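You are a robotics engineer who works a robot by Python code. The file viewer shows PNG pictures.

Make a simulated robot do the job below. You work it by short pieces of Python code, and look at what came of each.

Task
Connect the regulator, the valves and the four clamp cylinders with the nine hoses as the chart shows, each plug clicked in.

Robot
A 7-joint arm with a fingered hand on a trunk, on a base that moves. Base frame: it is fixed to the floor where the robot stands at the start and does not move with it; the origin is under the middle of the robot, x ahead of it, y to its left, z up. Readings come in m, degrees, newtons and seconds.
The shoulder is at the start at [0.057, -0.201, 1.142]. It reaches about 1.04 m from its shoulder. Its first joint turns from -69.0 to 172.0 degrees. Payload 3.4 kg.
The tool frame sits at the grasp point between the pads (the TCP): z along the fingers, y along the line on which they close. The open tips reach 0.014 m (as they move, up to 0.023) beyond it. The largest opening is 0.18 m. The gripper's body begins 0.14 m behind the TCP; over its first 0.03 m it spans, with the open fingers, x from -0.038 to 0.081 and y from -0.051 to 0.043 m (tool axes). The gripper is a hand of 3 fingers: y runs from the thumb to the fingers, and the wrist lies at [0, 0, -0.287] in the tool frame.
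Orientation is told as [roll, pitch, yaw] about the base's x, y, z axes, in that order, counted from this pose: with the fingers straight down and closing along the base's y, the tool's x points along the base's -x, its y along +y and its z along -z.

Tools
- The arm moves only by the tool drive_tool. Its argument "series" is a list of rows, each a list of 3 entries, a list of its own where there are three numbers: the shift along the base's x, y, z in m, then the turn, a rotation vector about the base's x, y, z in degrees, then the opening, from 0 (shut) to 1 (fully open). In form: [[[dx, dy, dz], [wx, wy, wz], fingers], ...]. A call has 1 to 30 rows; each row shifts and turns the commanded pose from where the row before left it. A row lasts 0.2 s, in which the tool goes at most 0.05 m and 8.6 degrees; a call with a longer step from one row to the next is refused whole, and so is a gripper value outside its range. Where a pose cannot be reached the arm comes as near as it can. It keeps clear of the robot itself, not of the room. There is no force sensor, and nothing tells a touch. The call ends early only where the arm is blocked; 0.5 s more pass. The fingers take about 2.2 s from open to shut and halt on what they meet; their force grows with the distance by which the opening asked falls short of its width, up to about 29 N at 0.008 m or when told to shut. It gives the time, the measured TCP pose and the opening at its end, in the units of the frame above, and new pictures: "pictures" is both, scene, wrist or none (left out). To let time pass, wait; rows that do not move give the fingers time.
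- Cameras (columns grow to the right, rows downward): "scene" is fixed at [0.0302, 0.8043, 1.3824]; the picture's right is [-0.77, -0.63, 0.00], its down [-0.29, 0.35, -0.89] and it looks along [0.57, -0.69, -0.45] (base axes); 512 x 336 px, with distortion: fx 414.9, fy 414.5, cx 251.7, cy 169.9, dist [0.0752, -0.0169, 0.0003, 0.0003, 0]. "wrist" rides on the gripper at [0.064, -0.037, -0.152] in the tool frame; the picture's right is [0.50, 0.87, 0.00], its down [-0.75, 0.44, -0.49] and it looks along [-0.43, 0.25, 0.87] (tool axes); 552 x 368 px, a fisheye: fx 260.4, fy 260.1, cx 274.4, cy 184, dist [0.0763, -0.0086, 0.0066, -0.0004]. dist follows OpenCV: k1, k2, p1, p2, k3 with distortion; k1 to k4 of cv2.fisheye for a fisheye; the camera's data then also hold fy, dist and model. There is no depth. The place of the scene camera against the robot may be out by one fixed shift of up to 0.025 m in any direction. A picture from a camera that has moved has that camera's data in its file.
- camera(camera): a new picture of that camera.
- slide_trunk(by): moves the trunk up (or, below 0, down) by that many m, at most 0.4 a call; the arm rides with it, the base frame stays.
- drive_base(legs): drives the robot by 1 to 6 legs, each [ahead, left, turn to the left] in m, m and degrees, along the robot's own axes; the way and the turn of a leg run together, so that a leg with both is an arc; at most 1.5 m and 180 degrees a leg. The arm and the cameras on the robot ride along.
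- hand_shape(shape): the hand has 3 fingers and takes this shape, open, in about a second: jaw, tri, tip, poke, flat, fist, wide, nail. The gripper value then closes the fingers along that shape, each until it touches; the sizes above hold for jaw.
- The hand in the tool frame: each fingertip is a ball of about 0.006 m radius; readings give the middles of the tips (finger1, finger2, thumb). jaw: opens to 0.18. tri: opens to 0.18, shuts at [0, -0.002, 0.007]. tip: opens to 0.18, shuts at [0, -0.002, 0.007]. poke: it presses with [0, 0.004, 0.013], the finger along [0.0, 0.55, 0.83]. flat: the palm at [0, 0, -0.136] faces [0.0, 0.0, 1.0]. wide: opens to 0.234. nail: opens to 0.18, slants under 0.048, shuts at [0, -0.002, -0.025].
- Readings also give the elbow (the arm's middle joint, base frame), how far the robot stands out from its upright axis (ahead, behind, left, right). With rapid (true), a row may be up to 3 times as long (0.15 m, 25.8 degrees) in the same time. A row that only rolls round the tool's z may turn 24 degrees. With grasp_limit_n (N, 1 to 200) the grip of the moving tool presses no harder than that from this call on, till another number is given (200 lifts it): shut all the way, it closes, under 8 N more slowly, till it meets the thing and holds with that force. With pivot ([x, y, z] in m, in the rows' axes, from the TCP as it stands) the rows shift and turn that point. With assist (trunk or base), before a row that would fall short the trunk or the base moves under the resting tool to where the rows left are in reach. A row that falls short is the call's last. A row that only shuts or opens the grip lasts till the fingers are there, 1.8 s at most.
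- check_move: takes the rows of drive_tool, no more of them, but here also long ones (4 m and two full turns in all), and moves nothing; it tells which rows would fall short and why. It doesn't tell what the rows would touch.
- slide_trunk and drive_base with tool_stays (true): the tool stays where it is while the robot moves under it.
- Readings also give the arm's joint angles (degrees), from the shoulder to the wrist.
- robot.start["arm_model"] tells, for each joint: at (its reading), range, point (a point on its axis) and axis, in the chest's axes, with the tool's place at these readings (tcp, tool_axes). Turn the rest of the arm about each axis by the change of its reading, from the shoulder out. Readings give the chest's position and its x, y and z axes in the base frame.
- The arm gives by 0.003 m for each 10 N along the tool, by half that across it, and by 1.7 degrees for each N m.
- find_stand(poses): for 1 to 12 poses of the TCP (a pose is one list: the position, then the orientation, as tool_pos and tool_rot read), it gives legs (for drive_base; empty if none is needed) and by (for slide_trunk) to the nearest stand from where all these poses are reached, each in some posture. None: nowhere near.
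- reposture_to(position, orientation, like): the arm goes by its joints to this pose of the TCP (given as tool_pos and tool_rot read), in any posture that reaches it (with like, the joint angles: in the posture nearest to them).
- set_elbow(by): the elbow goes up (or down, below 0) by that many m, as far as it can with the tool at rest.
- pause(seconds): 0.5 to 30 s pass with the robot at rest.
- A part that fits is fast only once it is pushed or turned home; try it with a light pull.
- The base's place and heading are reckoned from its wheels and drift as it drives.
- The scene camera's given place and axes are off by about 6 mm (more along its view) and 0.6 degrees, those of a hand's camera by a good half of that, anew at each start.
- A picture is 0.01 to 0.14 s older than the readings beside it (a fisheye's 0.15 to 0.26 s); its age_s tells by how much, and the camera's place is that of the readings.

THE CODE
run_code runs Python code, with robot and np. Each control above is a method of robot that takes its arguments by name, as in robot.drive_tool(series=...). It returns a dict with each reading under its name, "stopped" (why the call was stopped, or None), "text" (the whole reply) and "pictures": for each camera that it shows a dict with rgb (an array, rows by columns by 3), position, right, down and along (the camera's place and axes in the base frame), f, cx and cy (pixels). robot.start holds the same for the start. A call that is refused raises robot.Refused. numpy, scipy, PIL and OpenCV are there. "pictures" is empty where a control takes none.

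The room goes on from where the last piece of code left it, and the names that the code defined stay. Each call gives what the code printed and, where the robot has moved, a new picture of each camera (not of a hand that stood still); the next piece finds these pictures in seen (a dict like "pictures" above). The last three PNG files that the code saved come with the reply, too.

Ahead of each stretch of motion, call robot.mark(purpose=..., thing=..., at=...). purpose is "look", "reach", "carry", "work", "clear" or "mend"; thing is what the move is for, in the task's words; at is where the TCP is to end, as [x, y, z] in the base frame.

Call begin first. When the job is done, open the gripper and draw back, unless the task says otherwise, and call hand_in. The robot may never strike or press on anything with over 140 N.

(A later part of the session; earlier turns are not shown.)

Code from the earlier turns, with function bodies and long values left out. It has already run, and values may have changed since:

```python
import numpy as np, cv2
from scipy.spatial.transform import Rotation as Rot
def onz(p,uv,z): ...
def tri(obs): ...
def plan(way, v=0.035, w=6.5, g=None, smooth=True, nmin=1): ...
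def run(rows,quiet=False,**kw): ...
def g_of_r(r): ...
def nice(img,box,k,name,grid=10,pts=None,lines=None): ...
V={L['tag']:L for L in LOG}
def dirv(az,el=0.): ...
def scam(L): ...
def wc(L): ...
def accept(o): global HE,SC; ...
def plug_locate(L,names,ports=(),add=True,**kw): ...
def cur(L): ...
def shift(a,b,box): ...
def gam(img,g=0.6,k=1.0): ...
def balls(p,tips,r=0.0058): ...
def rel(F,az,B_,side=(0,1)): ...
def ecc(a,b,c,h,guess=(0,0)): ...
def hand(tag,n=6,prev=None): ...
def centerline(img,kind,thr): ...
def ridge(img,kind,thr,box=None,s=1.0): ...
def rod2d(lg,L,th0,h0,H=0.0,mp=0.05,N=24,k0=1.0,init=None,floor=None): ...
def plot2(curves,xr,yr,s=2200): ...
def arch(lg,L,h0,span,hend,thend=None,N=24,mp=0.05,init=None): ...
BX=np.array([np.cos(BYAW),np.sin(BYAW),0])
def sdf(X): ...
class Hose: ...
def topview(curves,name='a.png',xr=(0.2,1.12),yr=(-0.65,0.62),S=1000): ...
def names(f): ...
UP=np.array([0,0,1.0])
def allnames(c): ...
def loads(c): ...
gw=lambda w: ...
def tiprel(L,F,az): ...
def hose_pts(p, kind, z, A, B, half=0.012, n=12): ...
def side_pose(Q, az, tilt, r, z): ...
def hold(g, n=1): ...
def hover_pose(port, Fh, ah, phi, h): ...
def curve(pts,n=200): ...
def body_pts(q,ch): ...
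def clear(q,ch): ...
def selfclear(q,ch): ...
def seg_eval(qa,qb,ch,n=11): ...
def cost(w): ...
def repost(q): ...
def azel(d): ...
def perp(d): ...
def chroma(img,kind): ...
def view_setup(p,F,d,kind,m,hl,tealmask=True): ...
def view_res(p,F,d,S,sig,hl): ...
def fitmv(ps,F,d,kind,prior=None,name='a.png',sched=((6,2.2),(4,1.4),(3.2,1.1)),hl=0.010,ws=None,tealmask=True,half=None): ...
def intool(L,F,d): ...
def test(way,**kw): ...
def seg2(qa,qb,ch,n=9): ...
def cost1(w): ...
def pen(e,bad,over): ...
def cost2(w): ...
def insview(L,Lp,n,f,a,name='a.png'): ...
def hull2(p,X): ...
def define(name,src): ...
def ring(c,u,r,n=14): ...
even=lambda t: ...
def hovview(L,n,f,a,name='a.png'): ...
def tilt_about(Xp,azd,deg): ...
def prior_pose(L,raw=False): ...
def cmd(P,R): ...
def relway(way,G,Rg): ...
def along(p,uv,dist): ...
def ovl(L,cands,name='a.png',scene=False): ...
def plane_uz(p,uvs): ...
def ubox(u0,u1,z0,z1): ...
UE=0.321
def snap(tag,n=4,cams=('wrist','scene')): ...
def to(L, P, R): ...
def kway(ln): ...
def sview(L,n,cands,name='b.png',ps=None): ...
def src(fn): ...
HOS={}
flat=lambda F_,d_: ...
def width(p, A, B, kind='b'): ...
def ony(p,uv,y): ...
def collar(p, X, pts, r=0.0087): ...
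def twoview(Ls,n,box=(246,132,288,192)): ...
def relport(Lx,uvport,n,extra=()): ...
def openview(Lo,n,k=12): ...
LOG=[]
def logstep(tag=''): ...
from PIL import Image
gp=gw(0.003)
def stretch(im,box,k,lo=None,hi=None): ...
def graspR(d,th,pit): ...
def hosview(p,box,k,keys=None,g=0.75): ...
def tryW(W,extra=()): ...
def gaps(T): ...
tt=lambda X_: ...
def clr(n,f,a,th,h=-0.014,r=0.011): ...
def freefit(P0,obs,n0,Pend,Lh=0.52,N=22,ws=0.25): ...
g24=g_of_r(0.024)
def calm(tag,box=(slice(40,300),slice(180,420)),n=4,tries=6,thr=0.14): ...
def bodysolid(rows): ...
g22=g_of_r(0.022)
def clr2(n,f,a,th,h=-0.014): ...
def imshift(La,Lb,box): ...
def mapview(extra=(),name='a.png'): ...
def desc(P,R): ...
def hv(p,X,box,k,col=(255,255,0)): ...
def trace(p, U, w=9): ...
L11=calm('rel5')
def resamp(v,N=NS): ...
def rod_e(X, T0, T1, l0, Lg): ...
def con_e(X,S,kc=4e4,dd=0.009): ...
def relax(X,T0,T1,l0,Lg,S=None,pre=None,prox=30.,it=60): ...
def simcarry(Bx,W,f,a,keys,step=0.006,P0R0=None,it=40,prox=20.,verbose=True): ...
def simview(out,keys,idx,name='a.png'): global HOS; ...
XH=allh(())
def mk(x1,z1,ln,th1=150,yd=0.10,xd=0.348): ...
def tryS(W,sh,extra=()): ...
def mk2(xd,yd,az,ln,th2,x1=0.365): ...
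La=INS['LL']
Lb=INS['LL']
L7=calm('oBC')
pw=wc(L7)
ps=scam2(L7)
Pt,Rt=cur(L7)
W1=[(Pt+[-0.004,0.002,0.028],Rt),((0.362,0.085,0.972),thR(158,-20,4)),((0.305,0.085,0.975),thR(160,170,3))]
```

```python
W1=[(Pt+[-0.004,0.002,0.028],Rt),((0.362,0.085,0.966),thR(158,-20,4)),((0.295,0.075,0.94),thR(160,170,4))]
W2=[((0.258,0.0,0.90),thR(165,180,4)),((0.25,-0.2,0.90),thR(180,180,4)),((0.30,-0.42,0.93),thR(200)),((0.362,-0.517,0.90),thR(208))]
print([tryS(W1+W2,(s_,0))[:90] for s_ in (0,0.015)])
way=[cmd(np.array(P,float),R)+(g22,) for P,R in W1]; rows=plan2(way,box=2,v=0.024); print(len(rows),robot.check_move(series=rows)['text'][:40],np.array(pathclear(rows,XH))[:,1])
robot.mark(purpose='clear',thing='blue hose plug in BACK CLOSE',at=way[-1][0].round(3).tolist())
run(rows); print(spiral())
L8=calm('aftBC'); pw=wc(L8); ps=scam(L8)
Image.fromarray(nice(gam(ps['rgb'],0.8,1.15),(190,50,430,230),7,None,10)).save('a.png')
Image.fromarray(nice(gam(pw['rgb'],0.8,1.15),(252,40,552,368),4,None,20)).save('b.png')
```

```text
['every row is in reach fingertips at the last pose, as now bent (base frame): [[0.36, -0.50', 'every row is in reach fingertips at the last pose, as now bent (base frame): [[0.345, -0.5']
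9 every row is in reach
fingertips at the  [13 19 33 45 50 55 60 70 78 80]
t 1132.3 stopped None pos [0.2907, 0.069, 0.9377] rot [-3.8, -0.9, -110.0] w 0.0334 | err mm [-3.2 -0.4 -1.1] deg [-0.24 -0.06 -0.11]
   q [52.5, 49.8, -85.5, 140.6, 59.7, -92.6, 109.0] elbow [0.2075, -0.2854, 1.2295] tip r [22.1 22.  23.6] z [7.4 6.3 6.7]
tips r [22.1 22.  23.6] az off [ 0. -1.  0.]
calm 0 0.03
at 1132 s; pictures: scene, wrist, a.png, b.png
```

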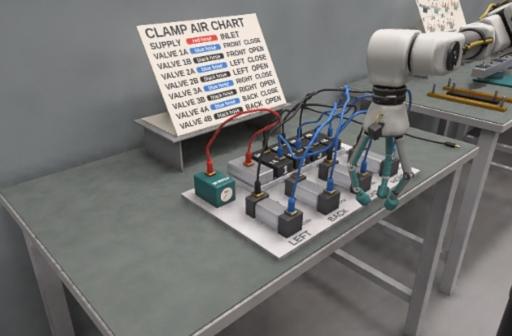

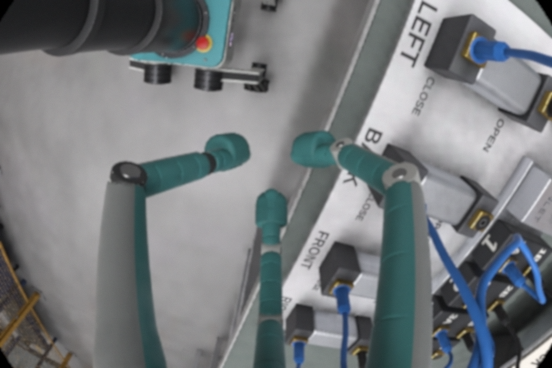

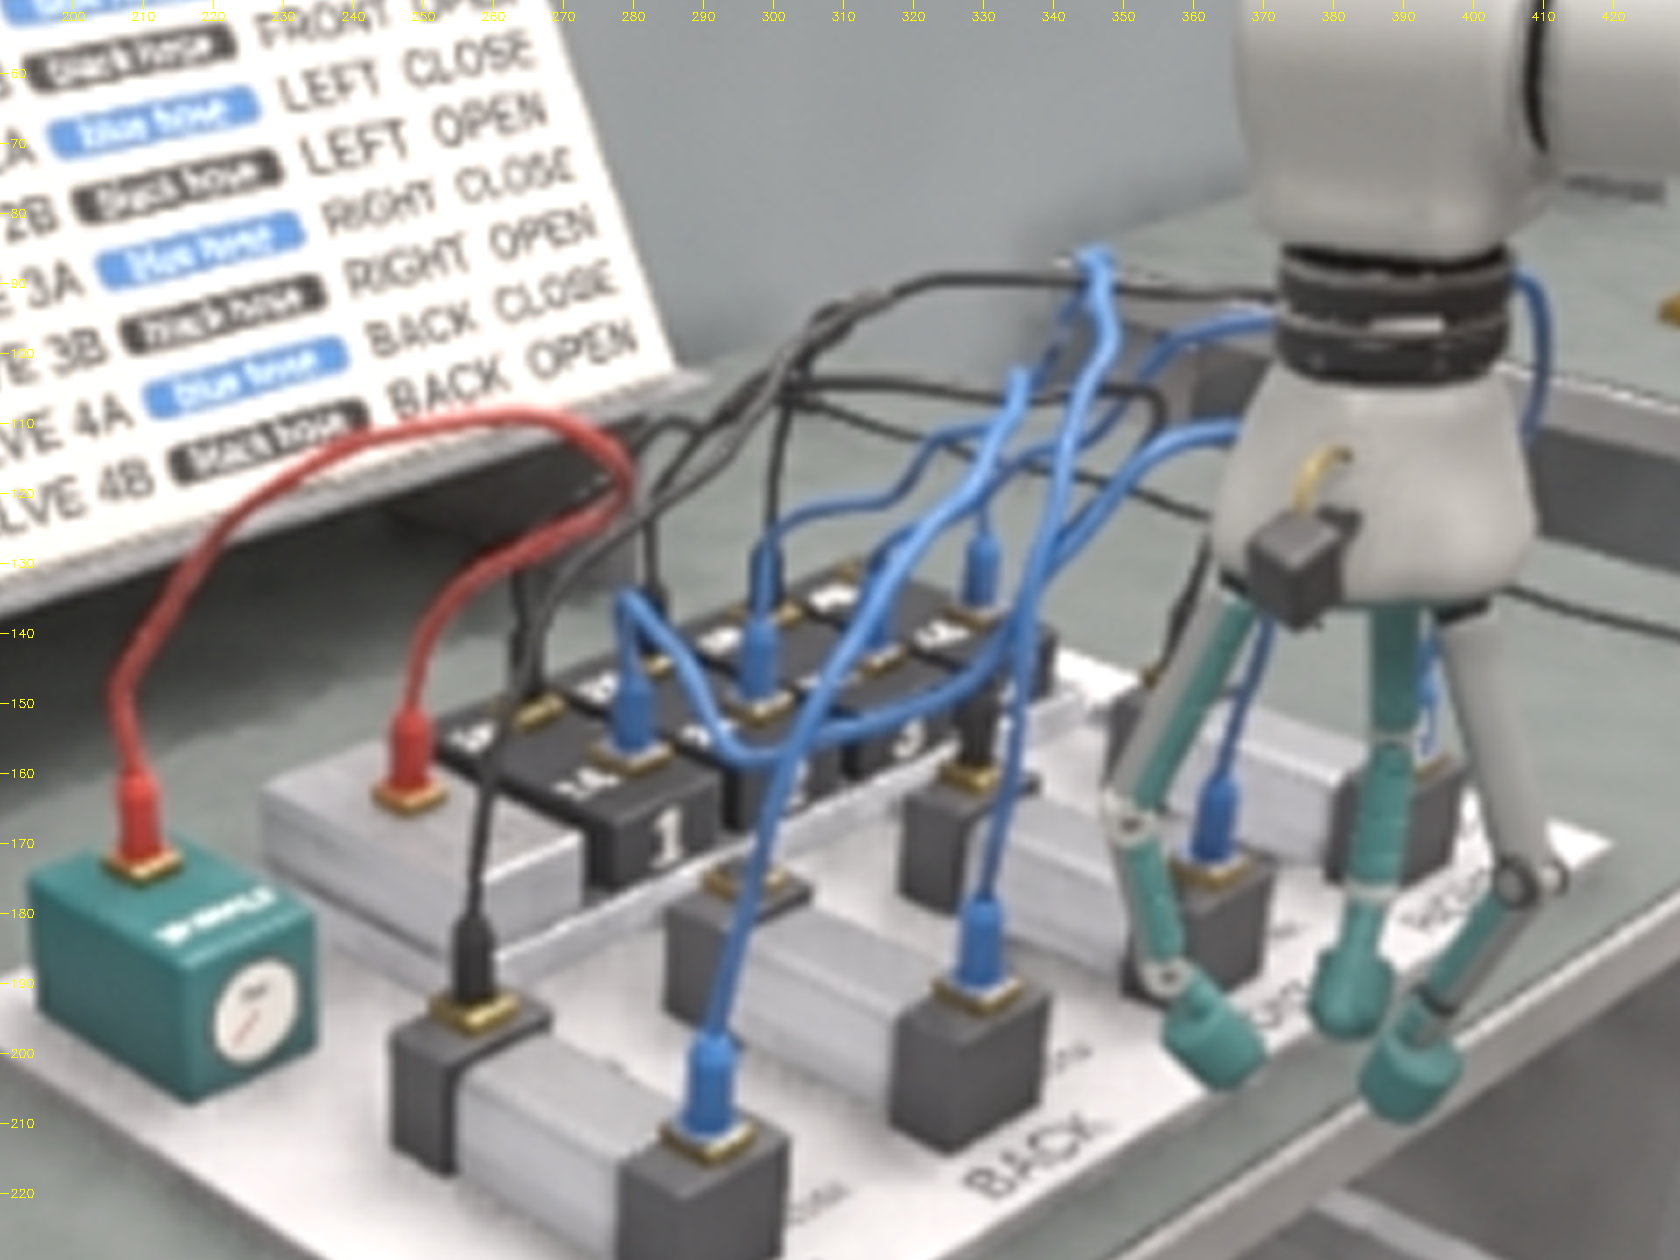

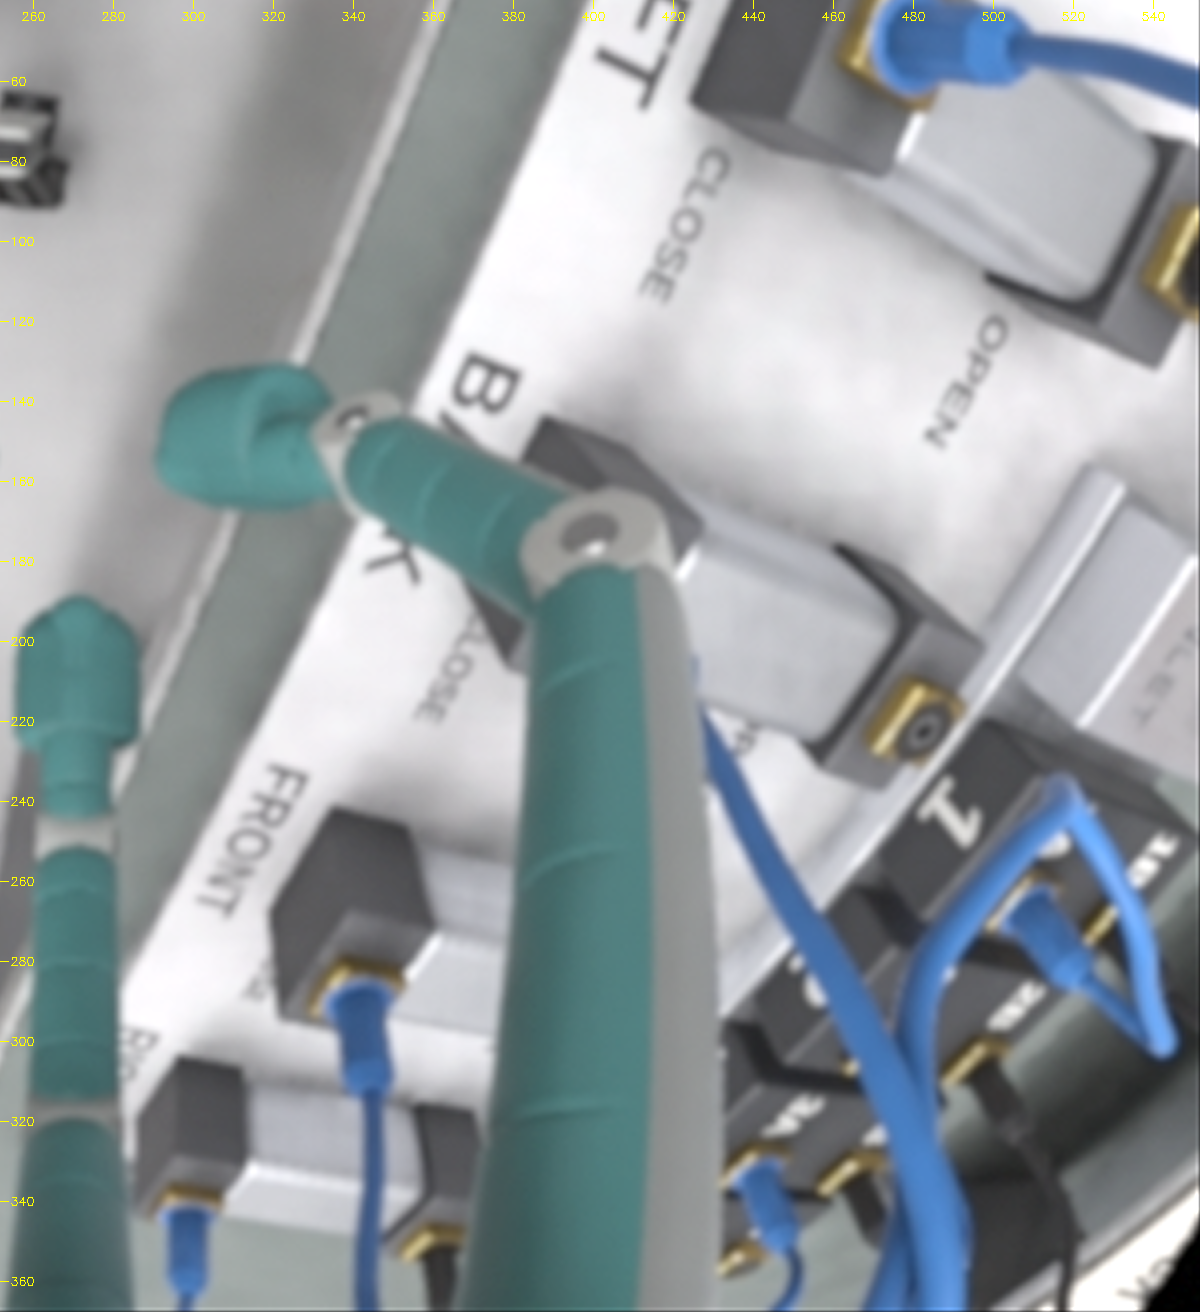

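```python
p11=wc(L11); print([onz(p11,uv,z)[0].round(4) for uv,z in (((483,180),0.8525),((494,155),0.8515),((503,125),0.848),((516,80),0.848))])
W2=[((0.258,0.0,0.90),thR(165,180,4)),((0.25,-0.2,0.90),thR(180,180,4)),((0.295,-0.42,0.915),thR(200)),((0.358,-0.517,0.897),thR(208))]
way=[cmd(np.array(P,float),R)+(g22,) for P,R in W2]; rows=prep(way,box=3,v=0.042); t_=robot.check_move(series=rows)['text']; print(t_[:50]); assert t_.startswith('every row')
robot.mark(purpose='reach',thing='last black hose, near its plug',at=way[-1][0].round(3).tolist())
run(rows); print(spiral())
L=calm('k4a'); pw=wc(L); ps=scam(L)
Image.fromarray(nice(gam(ps['rgb'],0.8,1.15),(190,60,430,220),7,None,10)).save('a.png')
Image.fromarray(nice(gam(pw['rgb'],0.7,1.15),(190,50,350,230),6,None,10)).save('b.png')
```

```text
[array([ 0.3038, -0.5196,  0.8525]), array([ 0.3309, -0.5211,  0.8515]), array([ 0.3606, -0.5216,  0.848 ]), array([ 0.4039, -0.5195,  0.848 ])]
19 every row is in reach
fingertips at the last pose, as now bent (base frame): [[0.357, -0.502, 0.887], [0.375, -0.535, 0.887], [0.335, -0.535, 0.887]]
hose  [ 46  47  50  56  60  60  68  69  66  63  64  70  87 114 145 175 204 229 245 250]
solid [80 79 75 68 63 61 59 56 53 50 47 47 50 53 54 53 48 43 40 39]
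body  [ 22  21  20  24  28  39  41  30  29  36  50  72 102 134 167 197 224 246 261 266]
every row is in reach
fingertips at the last pose,
t 1136.8 stopped None pos [0.3566, -0.5236, 0.8944] rot [0.0, -0.1, -61.8] w 0.0334 | err mm [-1.2 -1.1 -1.4] deg [-0.09 -0.05  0.11]
   q [54.8, 84.0, -83.3, 79.7, 91.2, -61.3, -32.9] elbow [0.0488, -0.3886, 1.3554] tip r [22.1 22.  23.6] z [7.4 6.3 6.7]
tips r [22.1 22.  23.6] az off [ 0. -1.  0.]
calm 0 0.02
at 1137 s; pictures: scene, wrist, a.png, b.png
```

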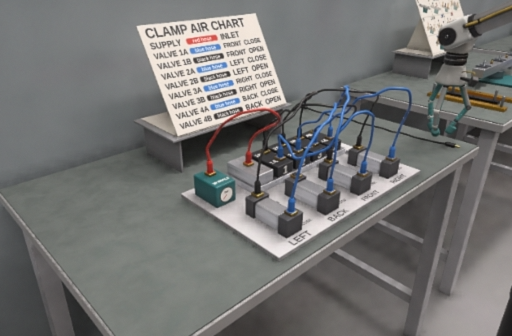

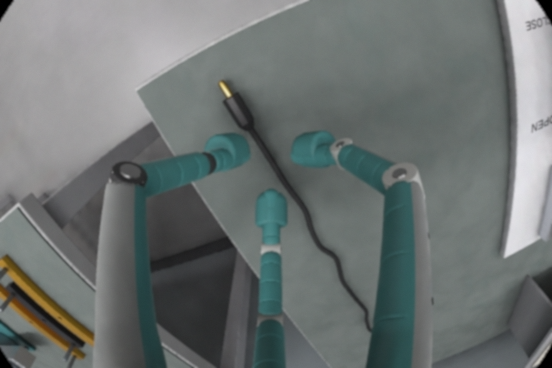

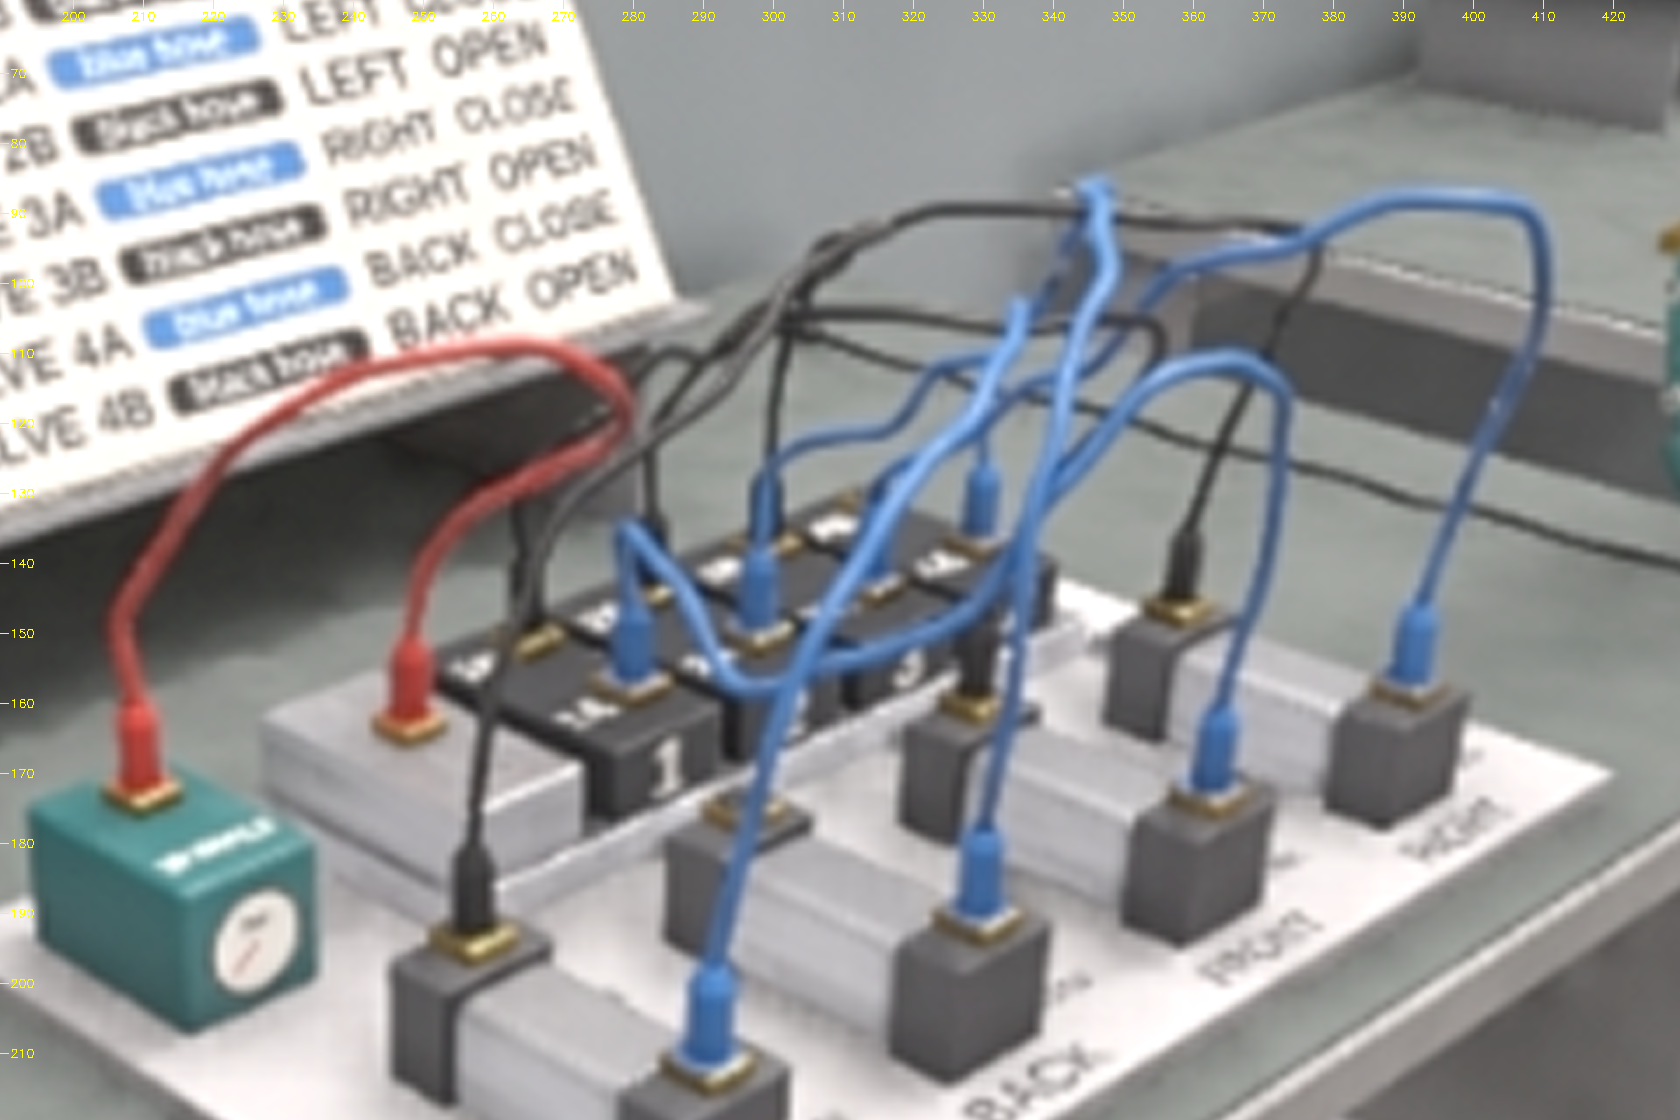

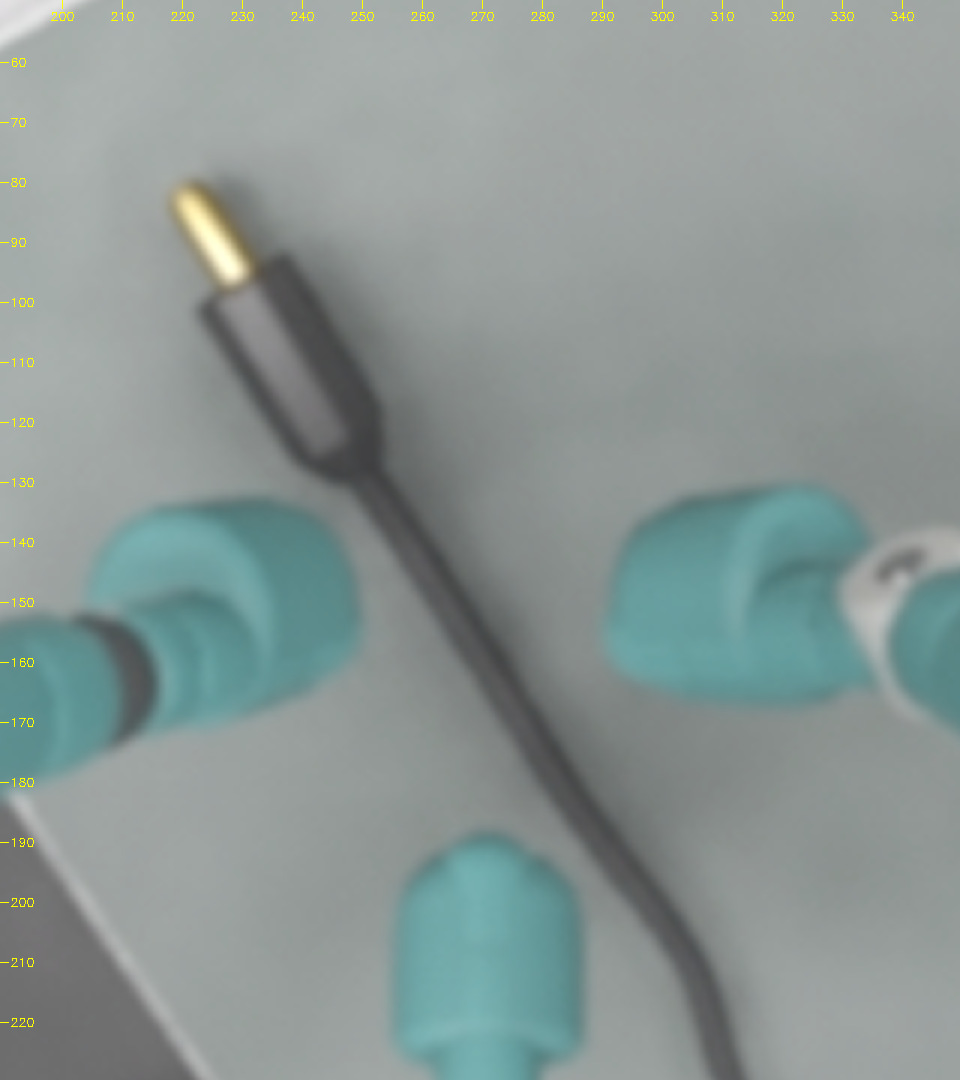

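```python
for k in ('k3a','pin4','drag4','k3h'):
    Pt,Rt=cur(V[k]); print(k,Pt.round(4),'th %.0f'%azel(-Rt[:,1])[0],np.linalg.norm(V[k]['tips'][:,:2],axis=1).round(4)*1e3)
Fk=onz(pw,(230.3,96.7),0.8525)[0]; Rk=onz(pw,(249.5,128.5),0.8515)[0]; Hk=np.array([onz(pw,uv,z)[0] for uv,z in (((259,143),0.8505),((268,156),0.8495),((278,171),0.8485),((289,188),0.848),((304,208),0.848))])
print(Fk.round(4),Rk.round(4),np.linalg.norm(Fk-Rk),azel(Fk-Rk)); print(np.c_[Hk,np.linalg.norm(Hk-Fk,axis=1)].round(4))
Image.fromarray(np.hstack([cv2.resize(V[k]['wrist']['rgb'],(460,306)) for k in ('k3a','pin4','drag4','k3h')])).save('a.png')
```

```text
k3a [ 0.4023 -0.4255  0.8844] th -157 [23.3 22.6 22.8]
pin4 [ 0.4085 -0.4297  0.8561] th -158 [10.9  6.8  5.5]
drag4 [ 0.2196 -0.3505  0.8347] th -170 [6.1 5.4 3.9]
k3h [ 0.2195 -0.3512  0.8347] th -170 [22.6 24.  23.6]
[ 0.304  -0.5205  0.8525] [ 0.333  -0.5227  0.8515] 0.029150037250697668 (np.float64(175.67745748633274), np.float64(1.9659331164033602))
[[ 0.3475 -0.5234  0.8505  0.0437]
 [ 0.3614 -0.5237  0.8495  0.0576]
 [ 0.3782 -0.5242  0.8485  0.0744]
 [ 0.3981 -0.5249  0.848   0.0943]
 [ 0.4244 -0.524   0.848   0.1205]]
at 1137 s; pictures: a.png
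```

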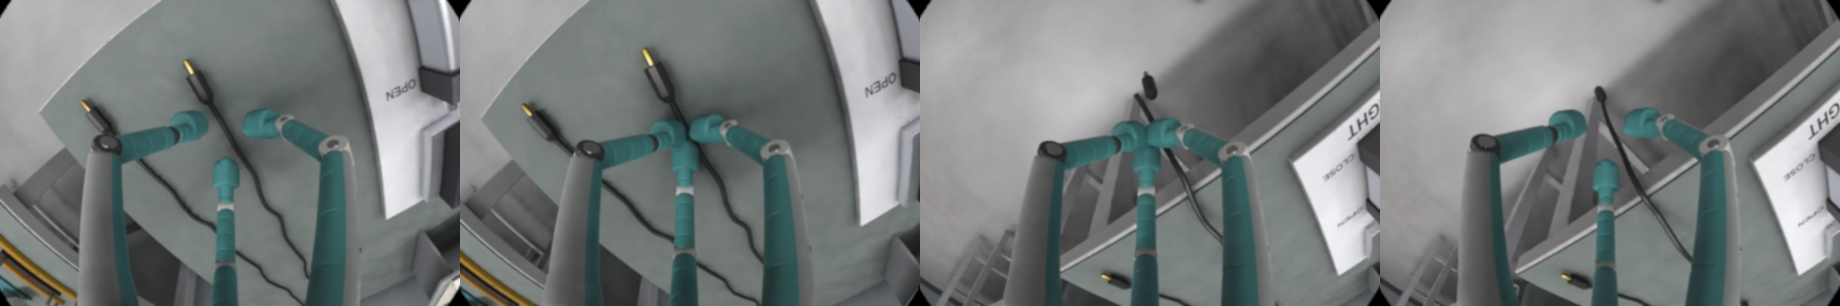

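```python
Gk=np.array([0.364,-0.5238,0.8548]); Pp=Gk+dirv(268)*0.0025; Rp=thR(208)
way=[to(L,Pp+UP*0.012,Rp)+(g_of_r(0.019),),to(L,Pp,Rp)+(g_of_r(0.018),)]
robot.mark(purpose='reach',thing='last black hose, near its plug',at=way[-1][0].round(3).tolist())
run(plan(way,v=0.016)); print(spiral())
run(hold(gp,4),grasp_limit_n=4); print(spiral())
L9=snap('pin10',n=2); Image.fromarray(np.hstack([nice(gam(V[k]['wrist']['rgb'],0.6,1.1),(225,115,325,215),6,None,10) for k in ('pin10','pin4')])).save('a.png')
rows=drag3(Fk,Gk,0.12,0.15,R1=cmd(Gk,thR(186))[1],down=0.022); P_,R_,G_=poses_of(rows); print(len(rows),P_[-1].round(3),robot.check_move(series=rows)['text'][:40]); print(np.array(pathclear(rows,XH))[:,1])
```

```text
t 1138.1 stopped None pos [0.3619, -0.5354, 0.8542] rot [0.1, -0.2, -61.8] w 0.0219 | err mm [-3.3 -4.3 -0.7] deg [-0.18 -0.25  0.14]
   q [51.9, 78.8, -83.8, 71.5, 92.9, -57.8, -36.6] elbow [0.0734, -0.3813, 1.3325] tip r [13.2 14.  15.2] z [5.9 6.  5.7]
tips r [13.2 14.  15.2] az off [-9. -2.  2.]
t 1139.5 stopped None pos [0.3619, -0.5341, 0.8543] rot [0.1, -0.3, -62.0] w 0.0 | err mm [-3.3 -3.  -0.6] deg [-0.27 -0.3  -0.06]
   q [52.0, 79.0, -83.7, 71.5, 92.9, -57.9, -36.7] elbow [0.0732, -0.3818, 1.3356] tip r [11.8  8.   5.8] z [8.9 8.8 8.8]
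tips r [11.8  8.   5.8] az off [2. 2. 0.]
13 [ 0.226 -0.361  0.833] every row is in reach
fingertips at the 
[-2  1  3  3  3  3  3  3  3  3  2 13 17 18]
at 1140 s; pictures: scene, wrist, a.png
```

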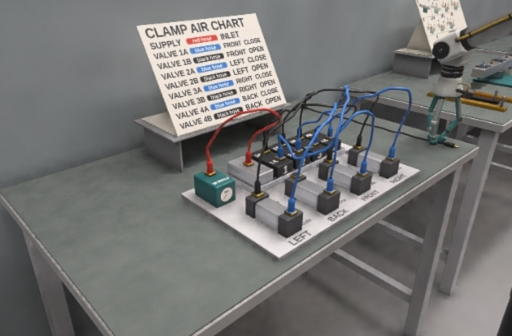

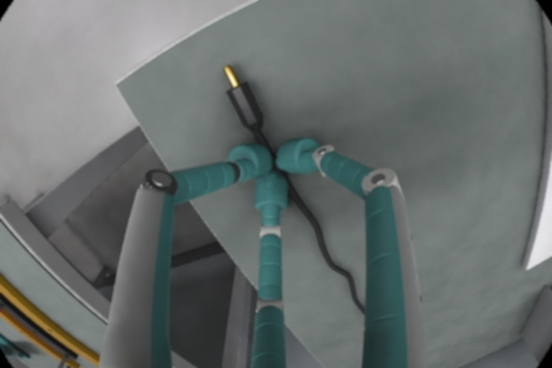

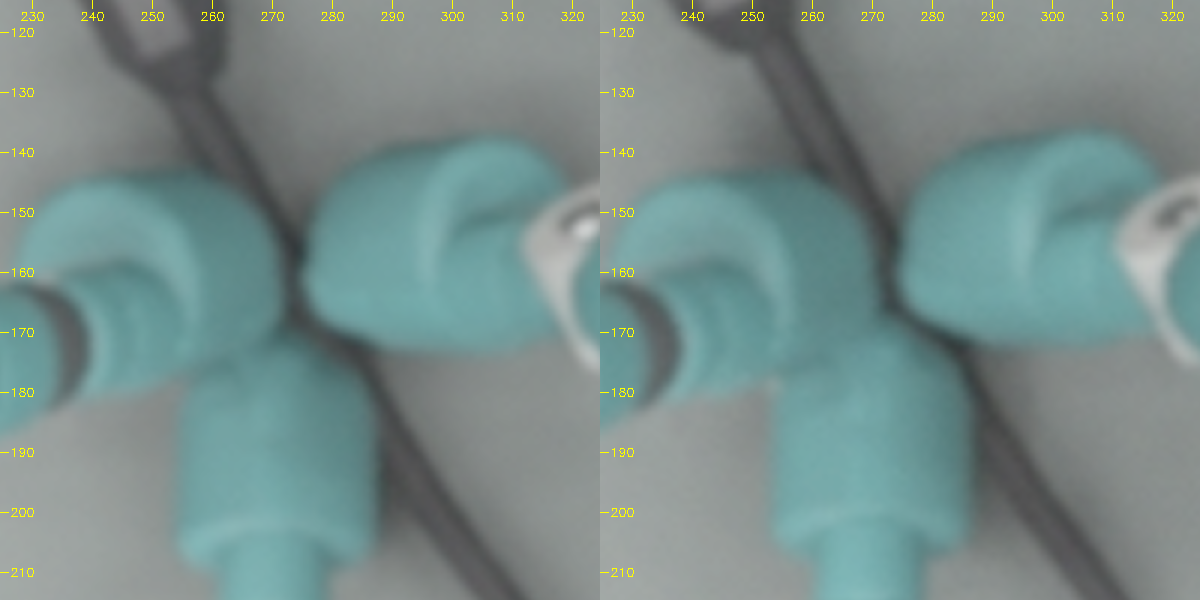

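```python
robot.mark(purpose='carry',thing='last black hose, to hang its plug over the edge',at=P_[-1].round(3).tolist())
run(rows); print(spiral()); Ld=snap('drag10',n=1)
run(hold(g24,2),grasp_limit_n=14); print(spiral())
L=calm('k4h'); pw=wc(L); ps=scam2(L)
Image.fromarray(np.hstack([nice(gam(pw['rgb'],0.6,1.1),(225,85,325,185),8,None,10),nice(gam(ps['rgb'],0.6,1.15),(410,150,490,230),10,None,10)])).save('a.png')
```

```text
t 1142.8 stopped None pos [0.2236, -0.3626, 0.8304] rot [0.2, 0.1, -84.0] w 0.0 | err mm [-1.9 -1.3 -2.5] deg [ 0.12 -0.19 -0.09]
   q [38.4, 96.0, -92.7, 117.0, 62.7, -40.8, 27.5] elbow [-0.0189, -0.3963, 1.3995] tip r [8.7 5.8 3.9] z [6.8 8.1 6.8]
tips r [8.7 5.8 3.9] az off [-10.  -1.   7.]
t 1144.5 stopped None pos [0.2236, -0.3626, 0.8305] rot [0.2, 0.1, -84.0] w 0.0352 | err mm [-1.9 -1.3 -2.4] deg [ 0.12 -0.19 -0.09]
   q [38.4, 96.0, -92.6, 117.0, 62.8, -40.9, 27.4] elbow [-0.0189, -0.3963, 1.3995] tip r [24.5 24.6 24.3] z [8.1 8.4 7. ]
tips r [24.5 24.6 24.3] az off [-1. -1.  0.]
calm 1 0.02
cap shift [-1.32 -0.54] rms 0.21
at 1148 s; pictures: scene, wrist, a.png
```

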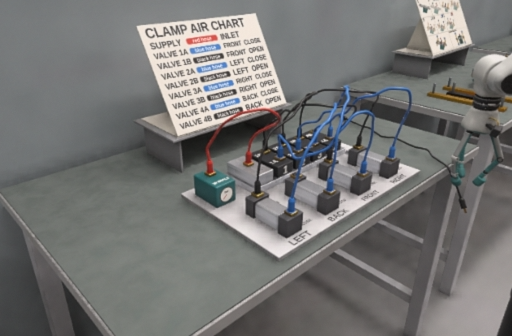

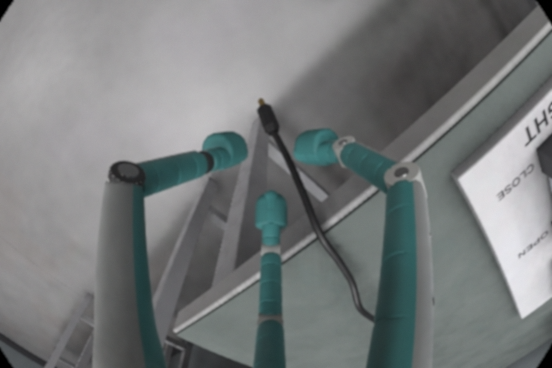

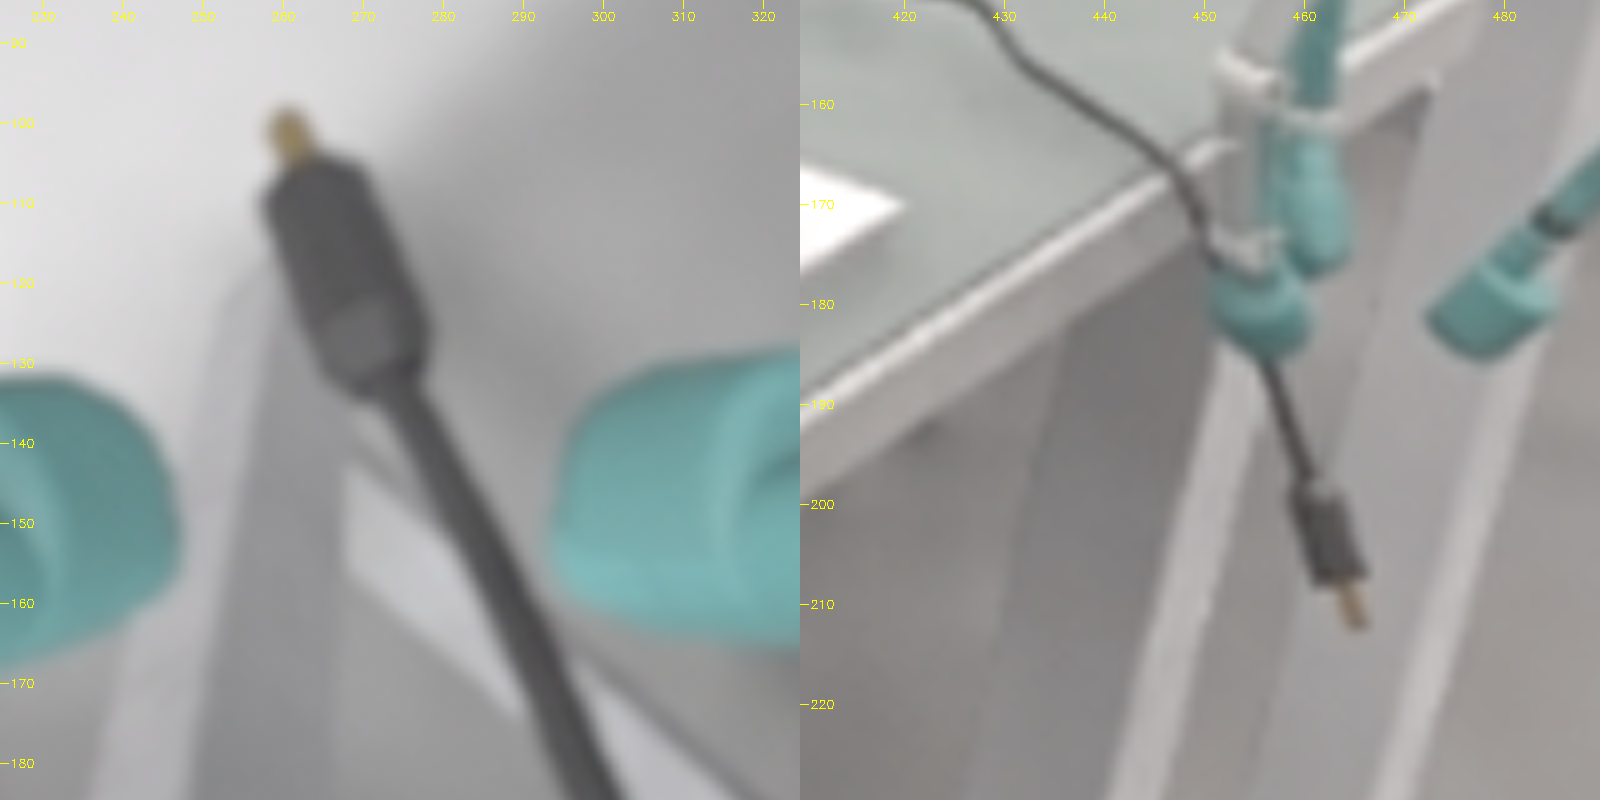

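```python
F0,e1=tri([(pw,(264,109)),(ps,(463.6,207.3))]); Rr,e2=tri([(pw,(273.5,132)),(ps,(460.8,198))]); print(F0.round(4),e1,Rr.round(4),e2,np.linalg.norm(F0-Rr))
F,d=fit2([pw,ps],F0,F0-Rr,'k',off=[0.02,0.6],ws=[1,0.6])
M=match3(pw,[(280,143),(288,158),(296,176),(306,202),(318,230),(332,254),(349,275)],ps,[(460.8,198),(458.5,192),(456,185),(451,176),(447,167),(441,162),(432,156),(427,150)]); print(M.round(4))
HOS['B']=np.vstack([F-d*0.029,M[:,:3]]); print('edge dist',UE-F@BX)
for th in (165,173):
  for pit in (14,18,22,26):
    Rg=graspR(d,th,pit); Pg=encl_pose(F,d,Rg,0.0165)
    way=[to(L,Pg-d*0.035,Rg)+(g24,),to(L,Pg,Rg)+(g_of_r(0.018),)]
    rows=plan2(way,box=2,v=0.02); pc=np.array(pathclear(rows,allh(())))
    print(th,pit,Pg.round(4),'tool z',np.round(azel(Rg[:,2]),0),'hose',pc[:,0],'solid',pc[:,1].min(),bodysolid(rows).min())
```

```text
[ 0.2042 -0.3408  0.7471] [array([-0.5, -0.3]), array([-0.2, -0.1])] [ 0.2191 -0.3483  0.7686] [array([-1.7, -1.1]), array([-0.6, -0.3])] 0.027232776217097847
F [ 0.2049 -0.3411  0.7462] az,el [154.9 -52.7] sd [0.3 0.5 2.1] [0.4 1.2] rad/off [ 0.    0.    0.   -0.03  0.48  0.18] cost 85
[[ 0.2275 -0.3485  0.7854  0.0322]
 [ 0.2365 -0.3508  0.7996  0.0397]
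 [ 0.2472 -0.3557  0.8104  0.0541]
 [ 0.2617 -0.3637  0.8237  0.0542]
 [ 0.2768 -0.3707  0.8391  0.0701]
 [ 0.2969 -0.3788  0.8458  0.0899]
 [ 0.3197 -0.3846  0.8519  0.0783]]
edge dist 0.07301972542557736
165 14 [ 0.2162 -0.3468  0.7653] tool z [147. -66.] hose [13 12 11  9  9 10  9  8  9] solid -18 17
165 18 [ 0.2158 -0.3467  0.7654] tool z [144. -70.] hose [13 12 11  9  9 10  9  8  8] solid -15 21
165 22 [ 0.2154 -0.3466  0.7656] tool z [138. -74.] hose [13 12 11  9  9  9  9  8  8] solid -10 27
165 26 [ 0.2149 -0.3465  0.7657] tool z [130. -77.] hose [13 12 11  8 10  8  7  8] solid -7 33
173 14 [ 0.2161 -0.3471  0.7652] tool z [142. -65.] hose [13 12 10 10  9 10  9  8  9] solid -20 16
173 18 [ 0.2157 -0.347   0.7654] tool z [136. -68.] hose [13 12 10  9 11  9  8  9] solid -16 20
173 22 [ 0.2153 -0.347   0.7655] tool z [128. -71.] hose [13 12 10  9 10  8  8  8] solid -12 25
173 26 [ 0.2148 -0.347   0.7656] tool z [118. -74.] hose [13 12 10  9 10  8  8  8] solid -8 31
at 1148 s; pictures: a.png
```

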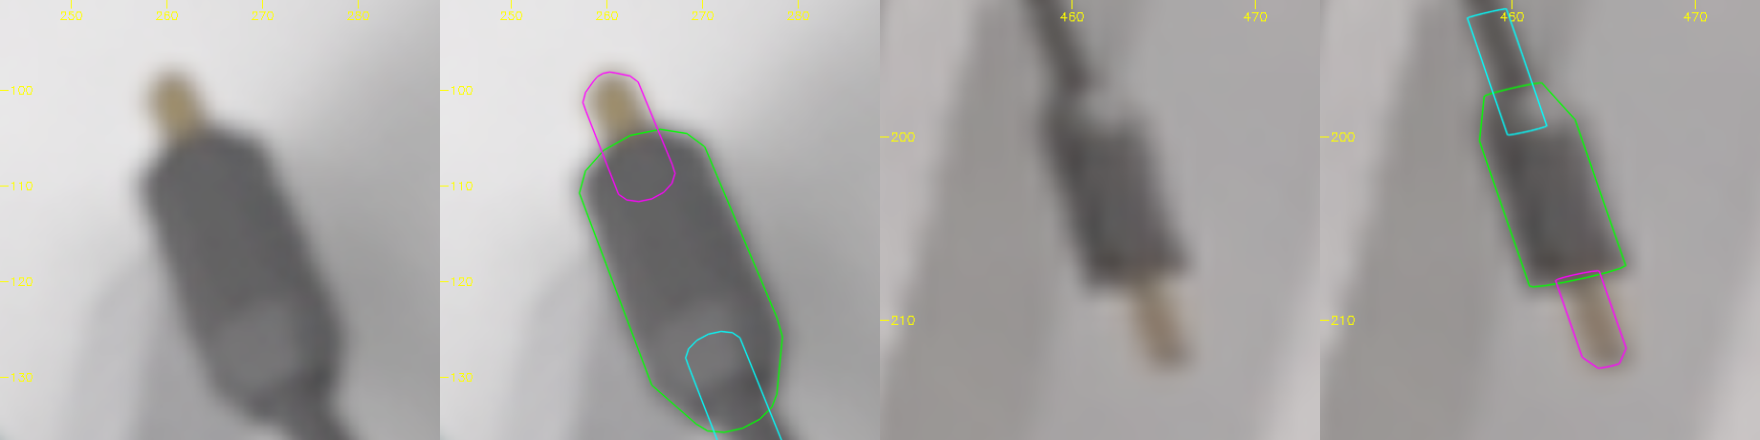

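```python
def graspR2(d,th,pit,yaw):
    R=graspR(d,th,pit); return Rot.from_rotvec(R[:,1]*np.radians(yaw)).as_matrix()@R
for th in (160,166,173,180):
  for pit in (20,24,28,32):
    o=[]
    for yw in (-8,0,8):
        Rg=graspR2(d,th,pit,yw); Pg=encl_pose(F,d,Rg,0.0165); o.append((round(1e3*fclear(Pg,Rg,0.018)),round(1e3*fclear(Pg+UP*0.015,Rg,0.02))))
    print(th,pit,o)
Lk=V['k3h']; print(cur(Lk)[0]); print([ (l['tag'],cur(l)[0].round(3).tolist(),np.round(azel(cur(l)[1][:,2]))) for l in LOG if l['tag'] in('reach','light')][-14:])
```

```text
160 20 [(-9, -9), (-9, -9), (-7, -4)]
160 24 [(-4, -5), (-3, -3), (-2, 1)]
160 28 [(0, 0), (2, 3), (3, 6)]
160 32 [(5, 5), (7, 9), (9, 11)]
166 20 [(-3, -2), (-3, -2), (-3, 0)]
166 24 [(2, 2), (2, 4), (2, 5)]
166 28 [(7, 7), (7, 10), (8, 10)]
166 32 [(12, 12), (13, 14), (14, 16)]
173 20 [(0, 0), (0, 1), (1, 2)]
173 24 [(6, 6), (7, 7), (7, 8)]
173 28 [(12, 11), (13, 12), (13, 13)]
173 32 [(18, 17), (18, 17), (18, 18)]
180 20 [(-4, -4), (-5, -5), (-6, -5)]
180 24 [(2, 1), (1, 1), (1, 1)]
180 28 [(7, 6), (6, 6), (7, 6)]
180 32 [(13, 12), (12, 11), (11, 10)]
[ 0.21949952 -0.35117787  0.83472465]
[('reach', [0.267, -0.119, 0.727], array([ 55., -73.])), ('light', [0.265, -0.119, 0.722], array([ 55., -73.])), ('reach', [0.223, -0.306, 0.776], array([139., -78.])), ('light', [0.222, -0.307, 0.773], array([139., -78.])), ('reach', [0.284, -0.146, 0.617], array([-11., -73.])), ('light', [0.284, -0.147, 0.617], array([-11., -73.])), ('reach', [0.211, -0.348, 0.701], array([-140.,  -89.])), ('light', [0.21, -0.354, 0.699], array([-138.,  -89.])), ('light', [0.211, -0.355, 0.702], array([-137.,  -89.])), ('reach', [0.239, -0.295, 0.755], array([-74., -82.])), ('light', [0.243, -0.297, 0.755], array([-74., -82.])), ('light', [0.217, -0.319, 0.745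], array([101., -82.])), ('light', [0.234, -0.303, 0.676], array([-19., -79.])), ('light', [0.235, -0.303, 0.679], array([-19., -78.]))]
at 1148 s; pictures: none, as the robot has not moved
```

```python
Rg=graspR(d,173,27); Pg=encl_pose(F,d,Rg,0.016)
way=[to(L,Pg+[0.0,0,0.028],Rg)+(g_of_r(0.023),),to(L,Pg,Rg)+(g_of_r(0.019),)]
rows=prep(way,box=2,v=0.018); print(bodysolid(rows)); PL=np.array([F-d*t for t in np.linspace(0,0.024,7)]); pl=np.array(pathclear(rows,PL,0.0075))[:,0]; print('plug',pl)
pc=np.array(pathclear(rows,allh(())))
if pc[:,1].min()>=7 and pl.min()>=0 and pc[:,0].min()>=0:
    robot.mark(purpose='reach',thing='black hose plug for VALVE 4B',at=way[-1][0].round(3).tolist())
    run(rows); print(spiral())
    L2=calm('k4g'); pw2=wc(L2); ps2=scam2(L2)
    F2,d2=fit2([pw2,ps2],F,d,'k',off=[0.02,0.6],ws=[1,0.6]); intool(L2,F2,d2)
```

```text
6 every row is in reach
fingertips at the last pose, as now bent (base frame): [[0.227, -0.333, 0.759], [0.222, -0.373, 0.75], [0.189, -0.35, 0.761]]
hose  [13 12 10  8  5  6  9]
solid [9 7 9 8 8 9 9]
body  [109 104  90  72  54  42  39]
[105 100  86  67  48  36  32]
plug [50 47 37 18  4  2  2]
t 1149.9 stopped None pos [0.2127, -0.3539, 0.7624] rot [-8.1, 13.2, -96.8] w 0.0268 | err mm [-3.5 -1.9 -3.8] deg [-0.15 -0.09 -0.03]
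   q [37.9, 85.2, -90.8, 96.6, 97.7, -42.6, 7.3] elbow [0.0267, -0.3913, 1.3428] tip r [19.7 19.8 18.9] z [7.1 6.9 6.9]
tips r [19.7 19.8 18.9] az off [-1.  0.  0.]
calm 1 0.03
cap shift [-1.21 -0.89] rms 0.22
F [ 0.2037 -0.3415  0.736 ] az,el [155.8 -54.4] sd [0.1 0.3 2.1] [0.4 1. ] rad/off [-0.01  0.    0.   -0.01  0.35 -0.01] cost 64
in tool: s 24.9 off [-0.2  4.5] alpha 25.7 dir -92
at 1154 s; pictures: scene, wrist, a.png
```

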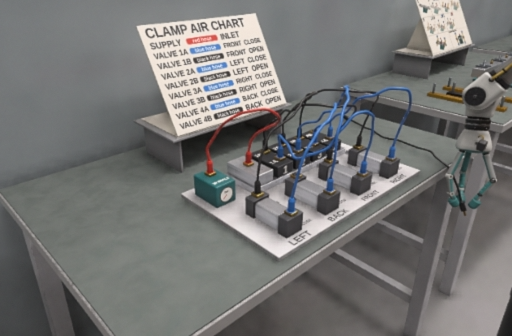

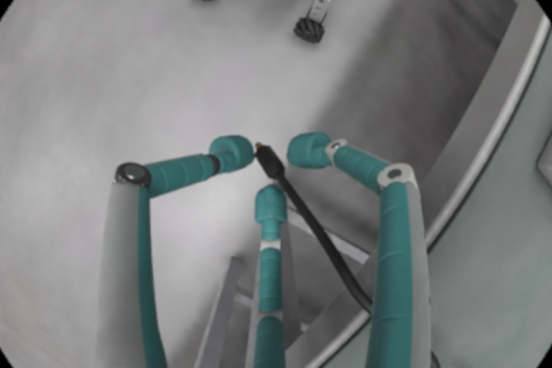

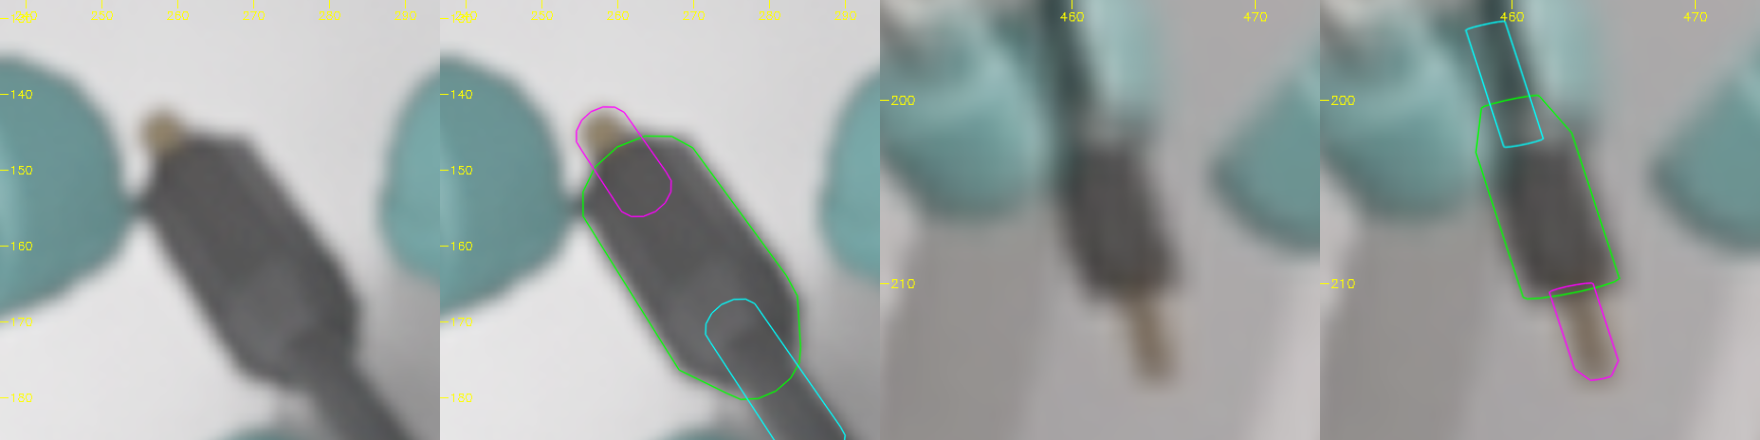

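```python
Pt,Rt=cur(L2); Pn=encl_pose(F2,d2,Rt,0.0165); print(Pn.round(4),fclear(Pn,Rt,0.018))
assert fclear(Pn,Rt,0.018)>0.005
L3=light(L2,F2,d2,s=0.0165,pit=22)
ps3=scam2(L3)
Image.fromarray(np.hstack([nice(gam(wc(L3)['rgb'],0.5,1.3),(250,138,294,198),13,None,5),nice(gam(ps3['rgb'],0.6,1.3),(448,194,476,220),30,None,5)])).save('b.png')
```

```text
[ 0.2132 -0.347   0.7557] 0.012786035803069367
shift [ 0.1  1.6 -7.9]
t 1154.6 stopped None pos [0.214, -0.3538, 0.7564] rot [-8.1, 13.1, -96.8] w 0.0228 | err mm [-2.3 -3.4 -1.9] deg [-0.25 -0.07 -0.03]
   q [37.6, 84.1, -91.0, 95.7, 97.4, -42.2, 7.5] elbow [0.0336, -0.3909, 1.3372] tip r [16.9 16.6 18.2] z [6.6 6.5 7.5]
t 1156.1 stopped None pos [0.2142, -0.3537, 0.7565] rot [-8.1, 13.1, -96.8] w 0.013 | err mm [-2.1 -3.3 -1.8] deg [-0.25 -0.07 -0.03]
   q [37.6, 84.2, -91.0, 95.8, 97.4, -42.1, 7.5] elbow [0.0336, -0.3909, 1.3372] tip r [12.7 12.8 11.3] z [7.3 6.9 6.7]
tips r [12.7 12.8 11.3] az off [-1. -1.  2.]
cap shift [-1.49 -0.2 ] rms 0.22
at 1156 s; pictures: scene, wrist, a.png, b.png
```

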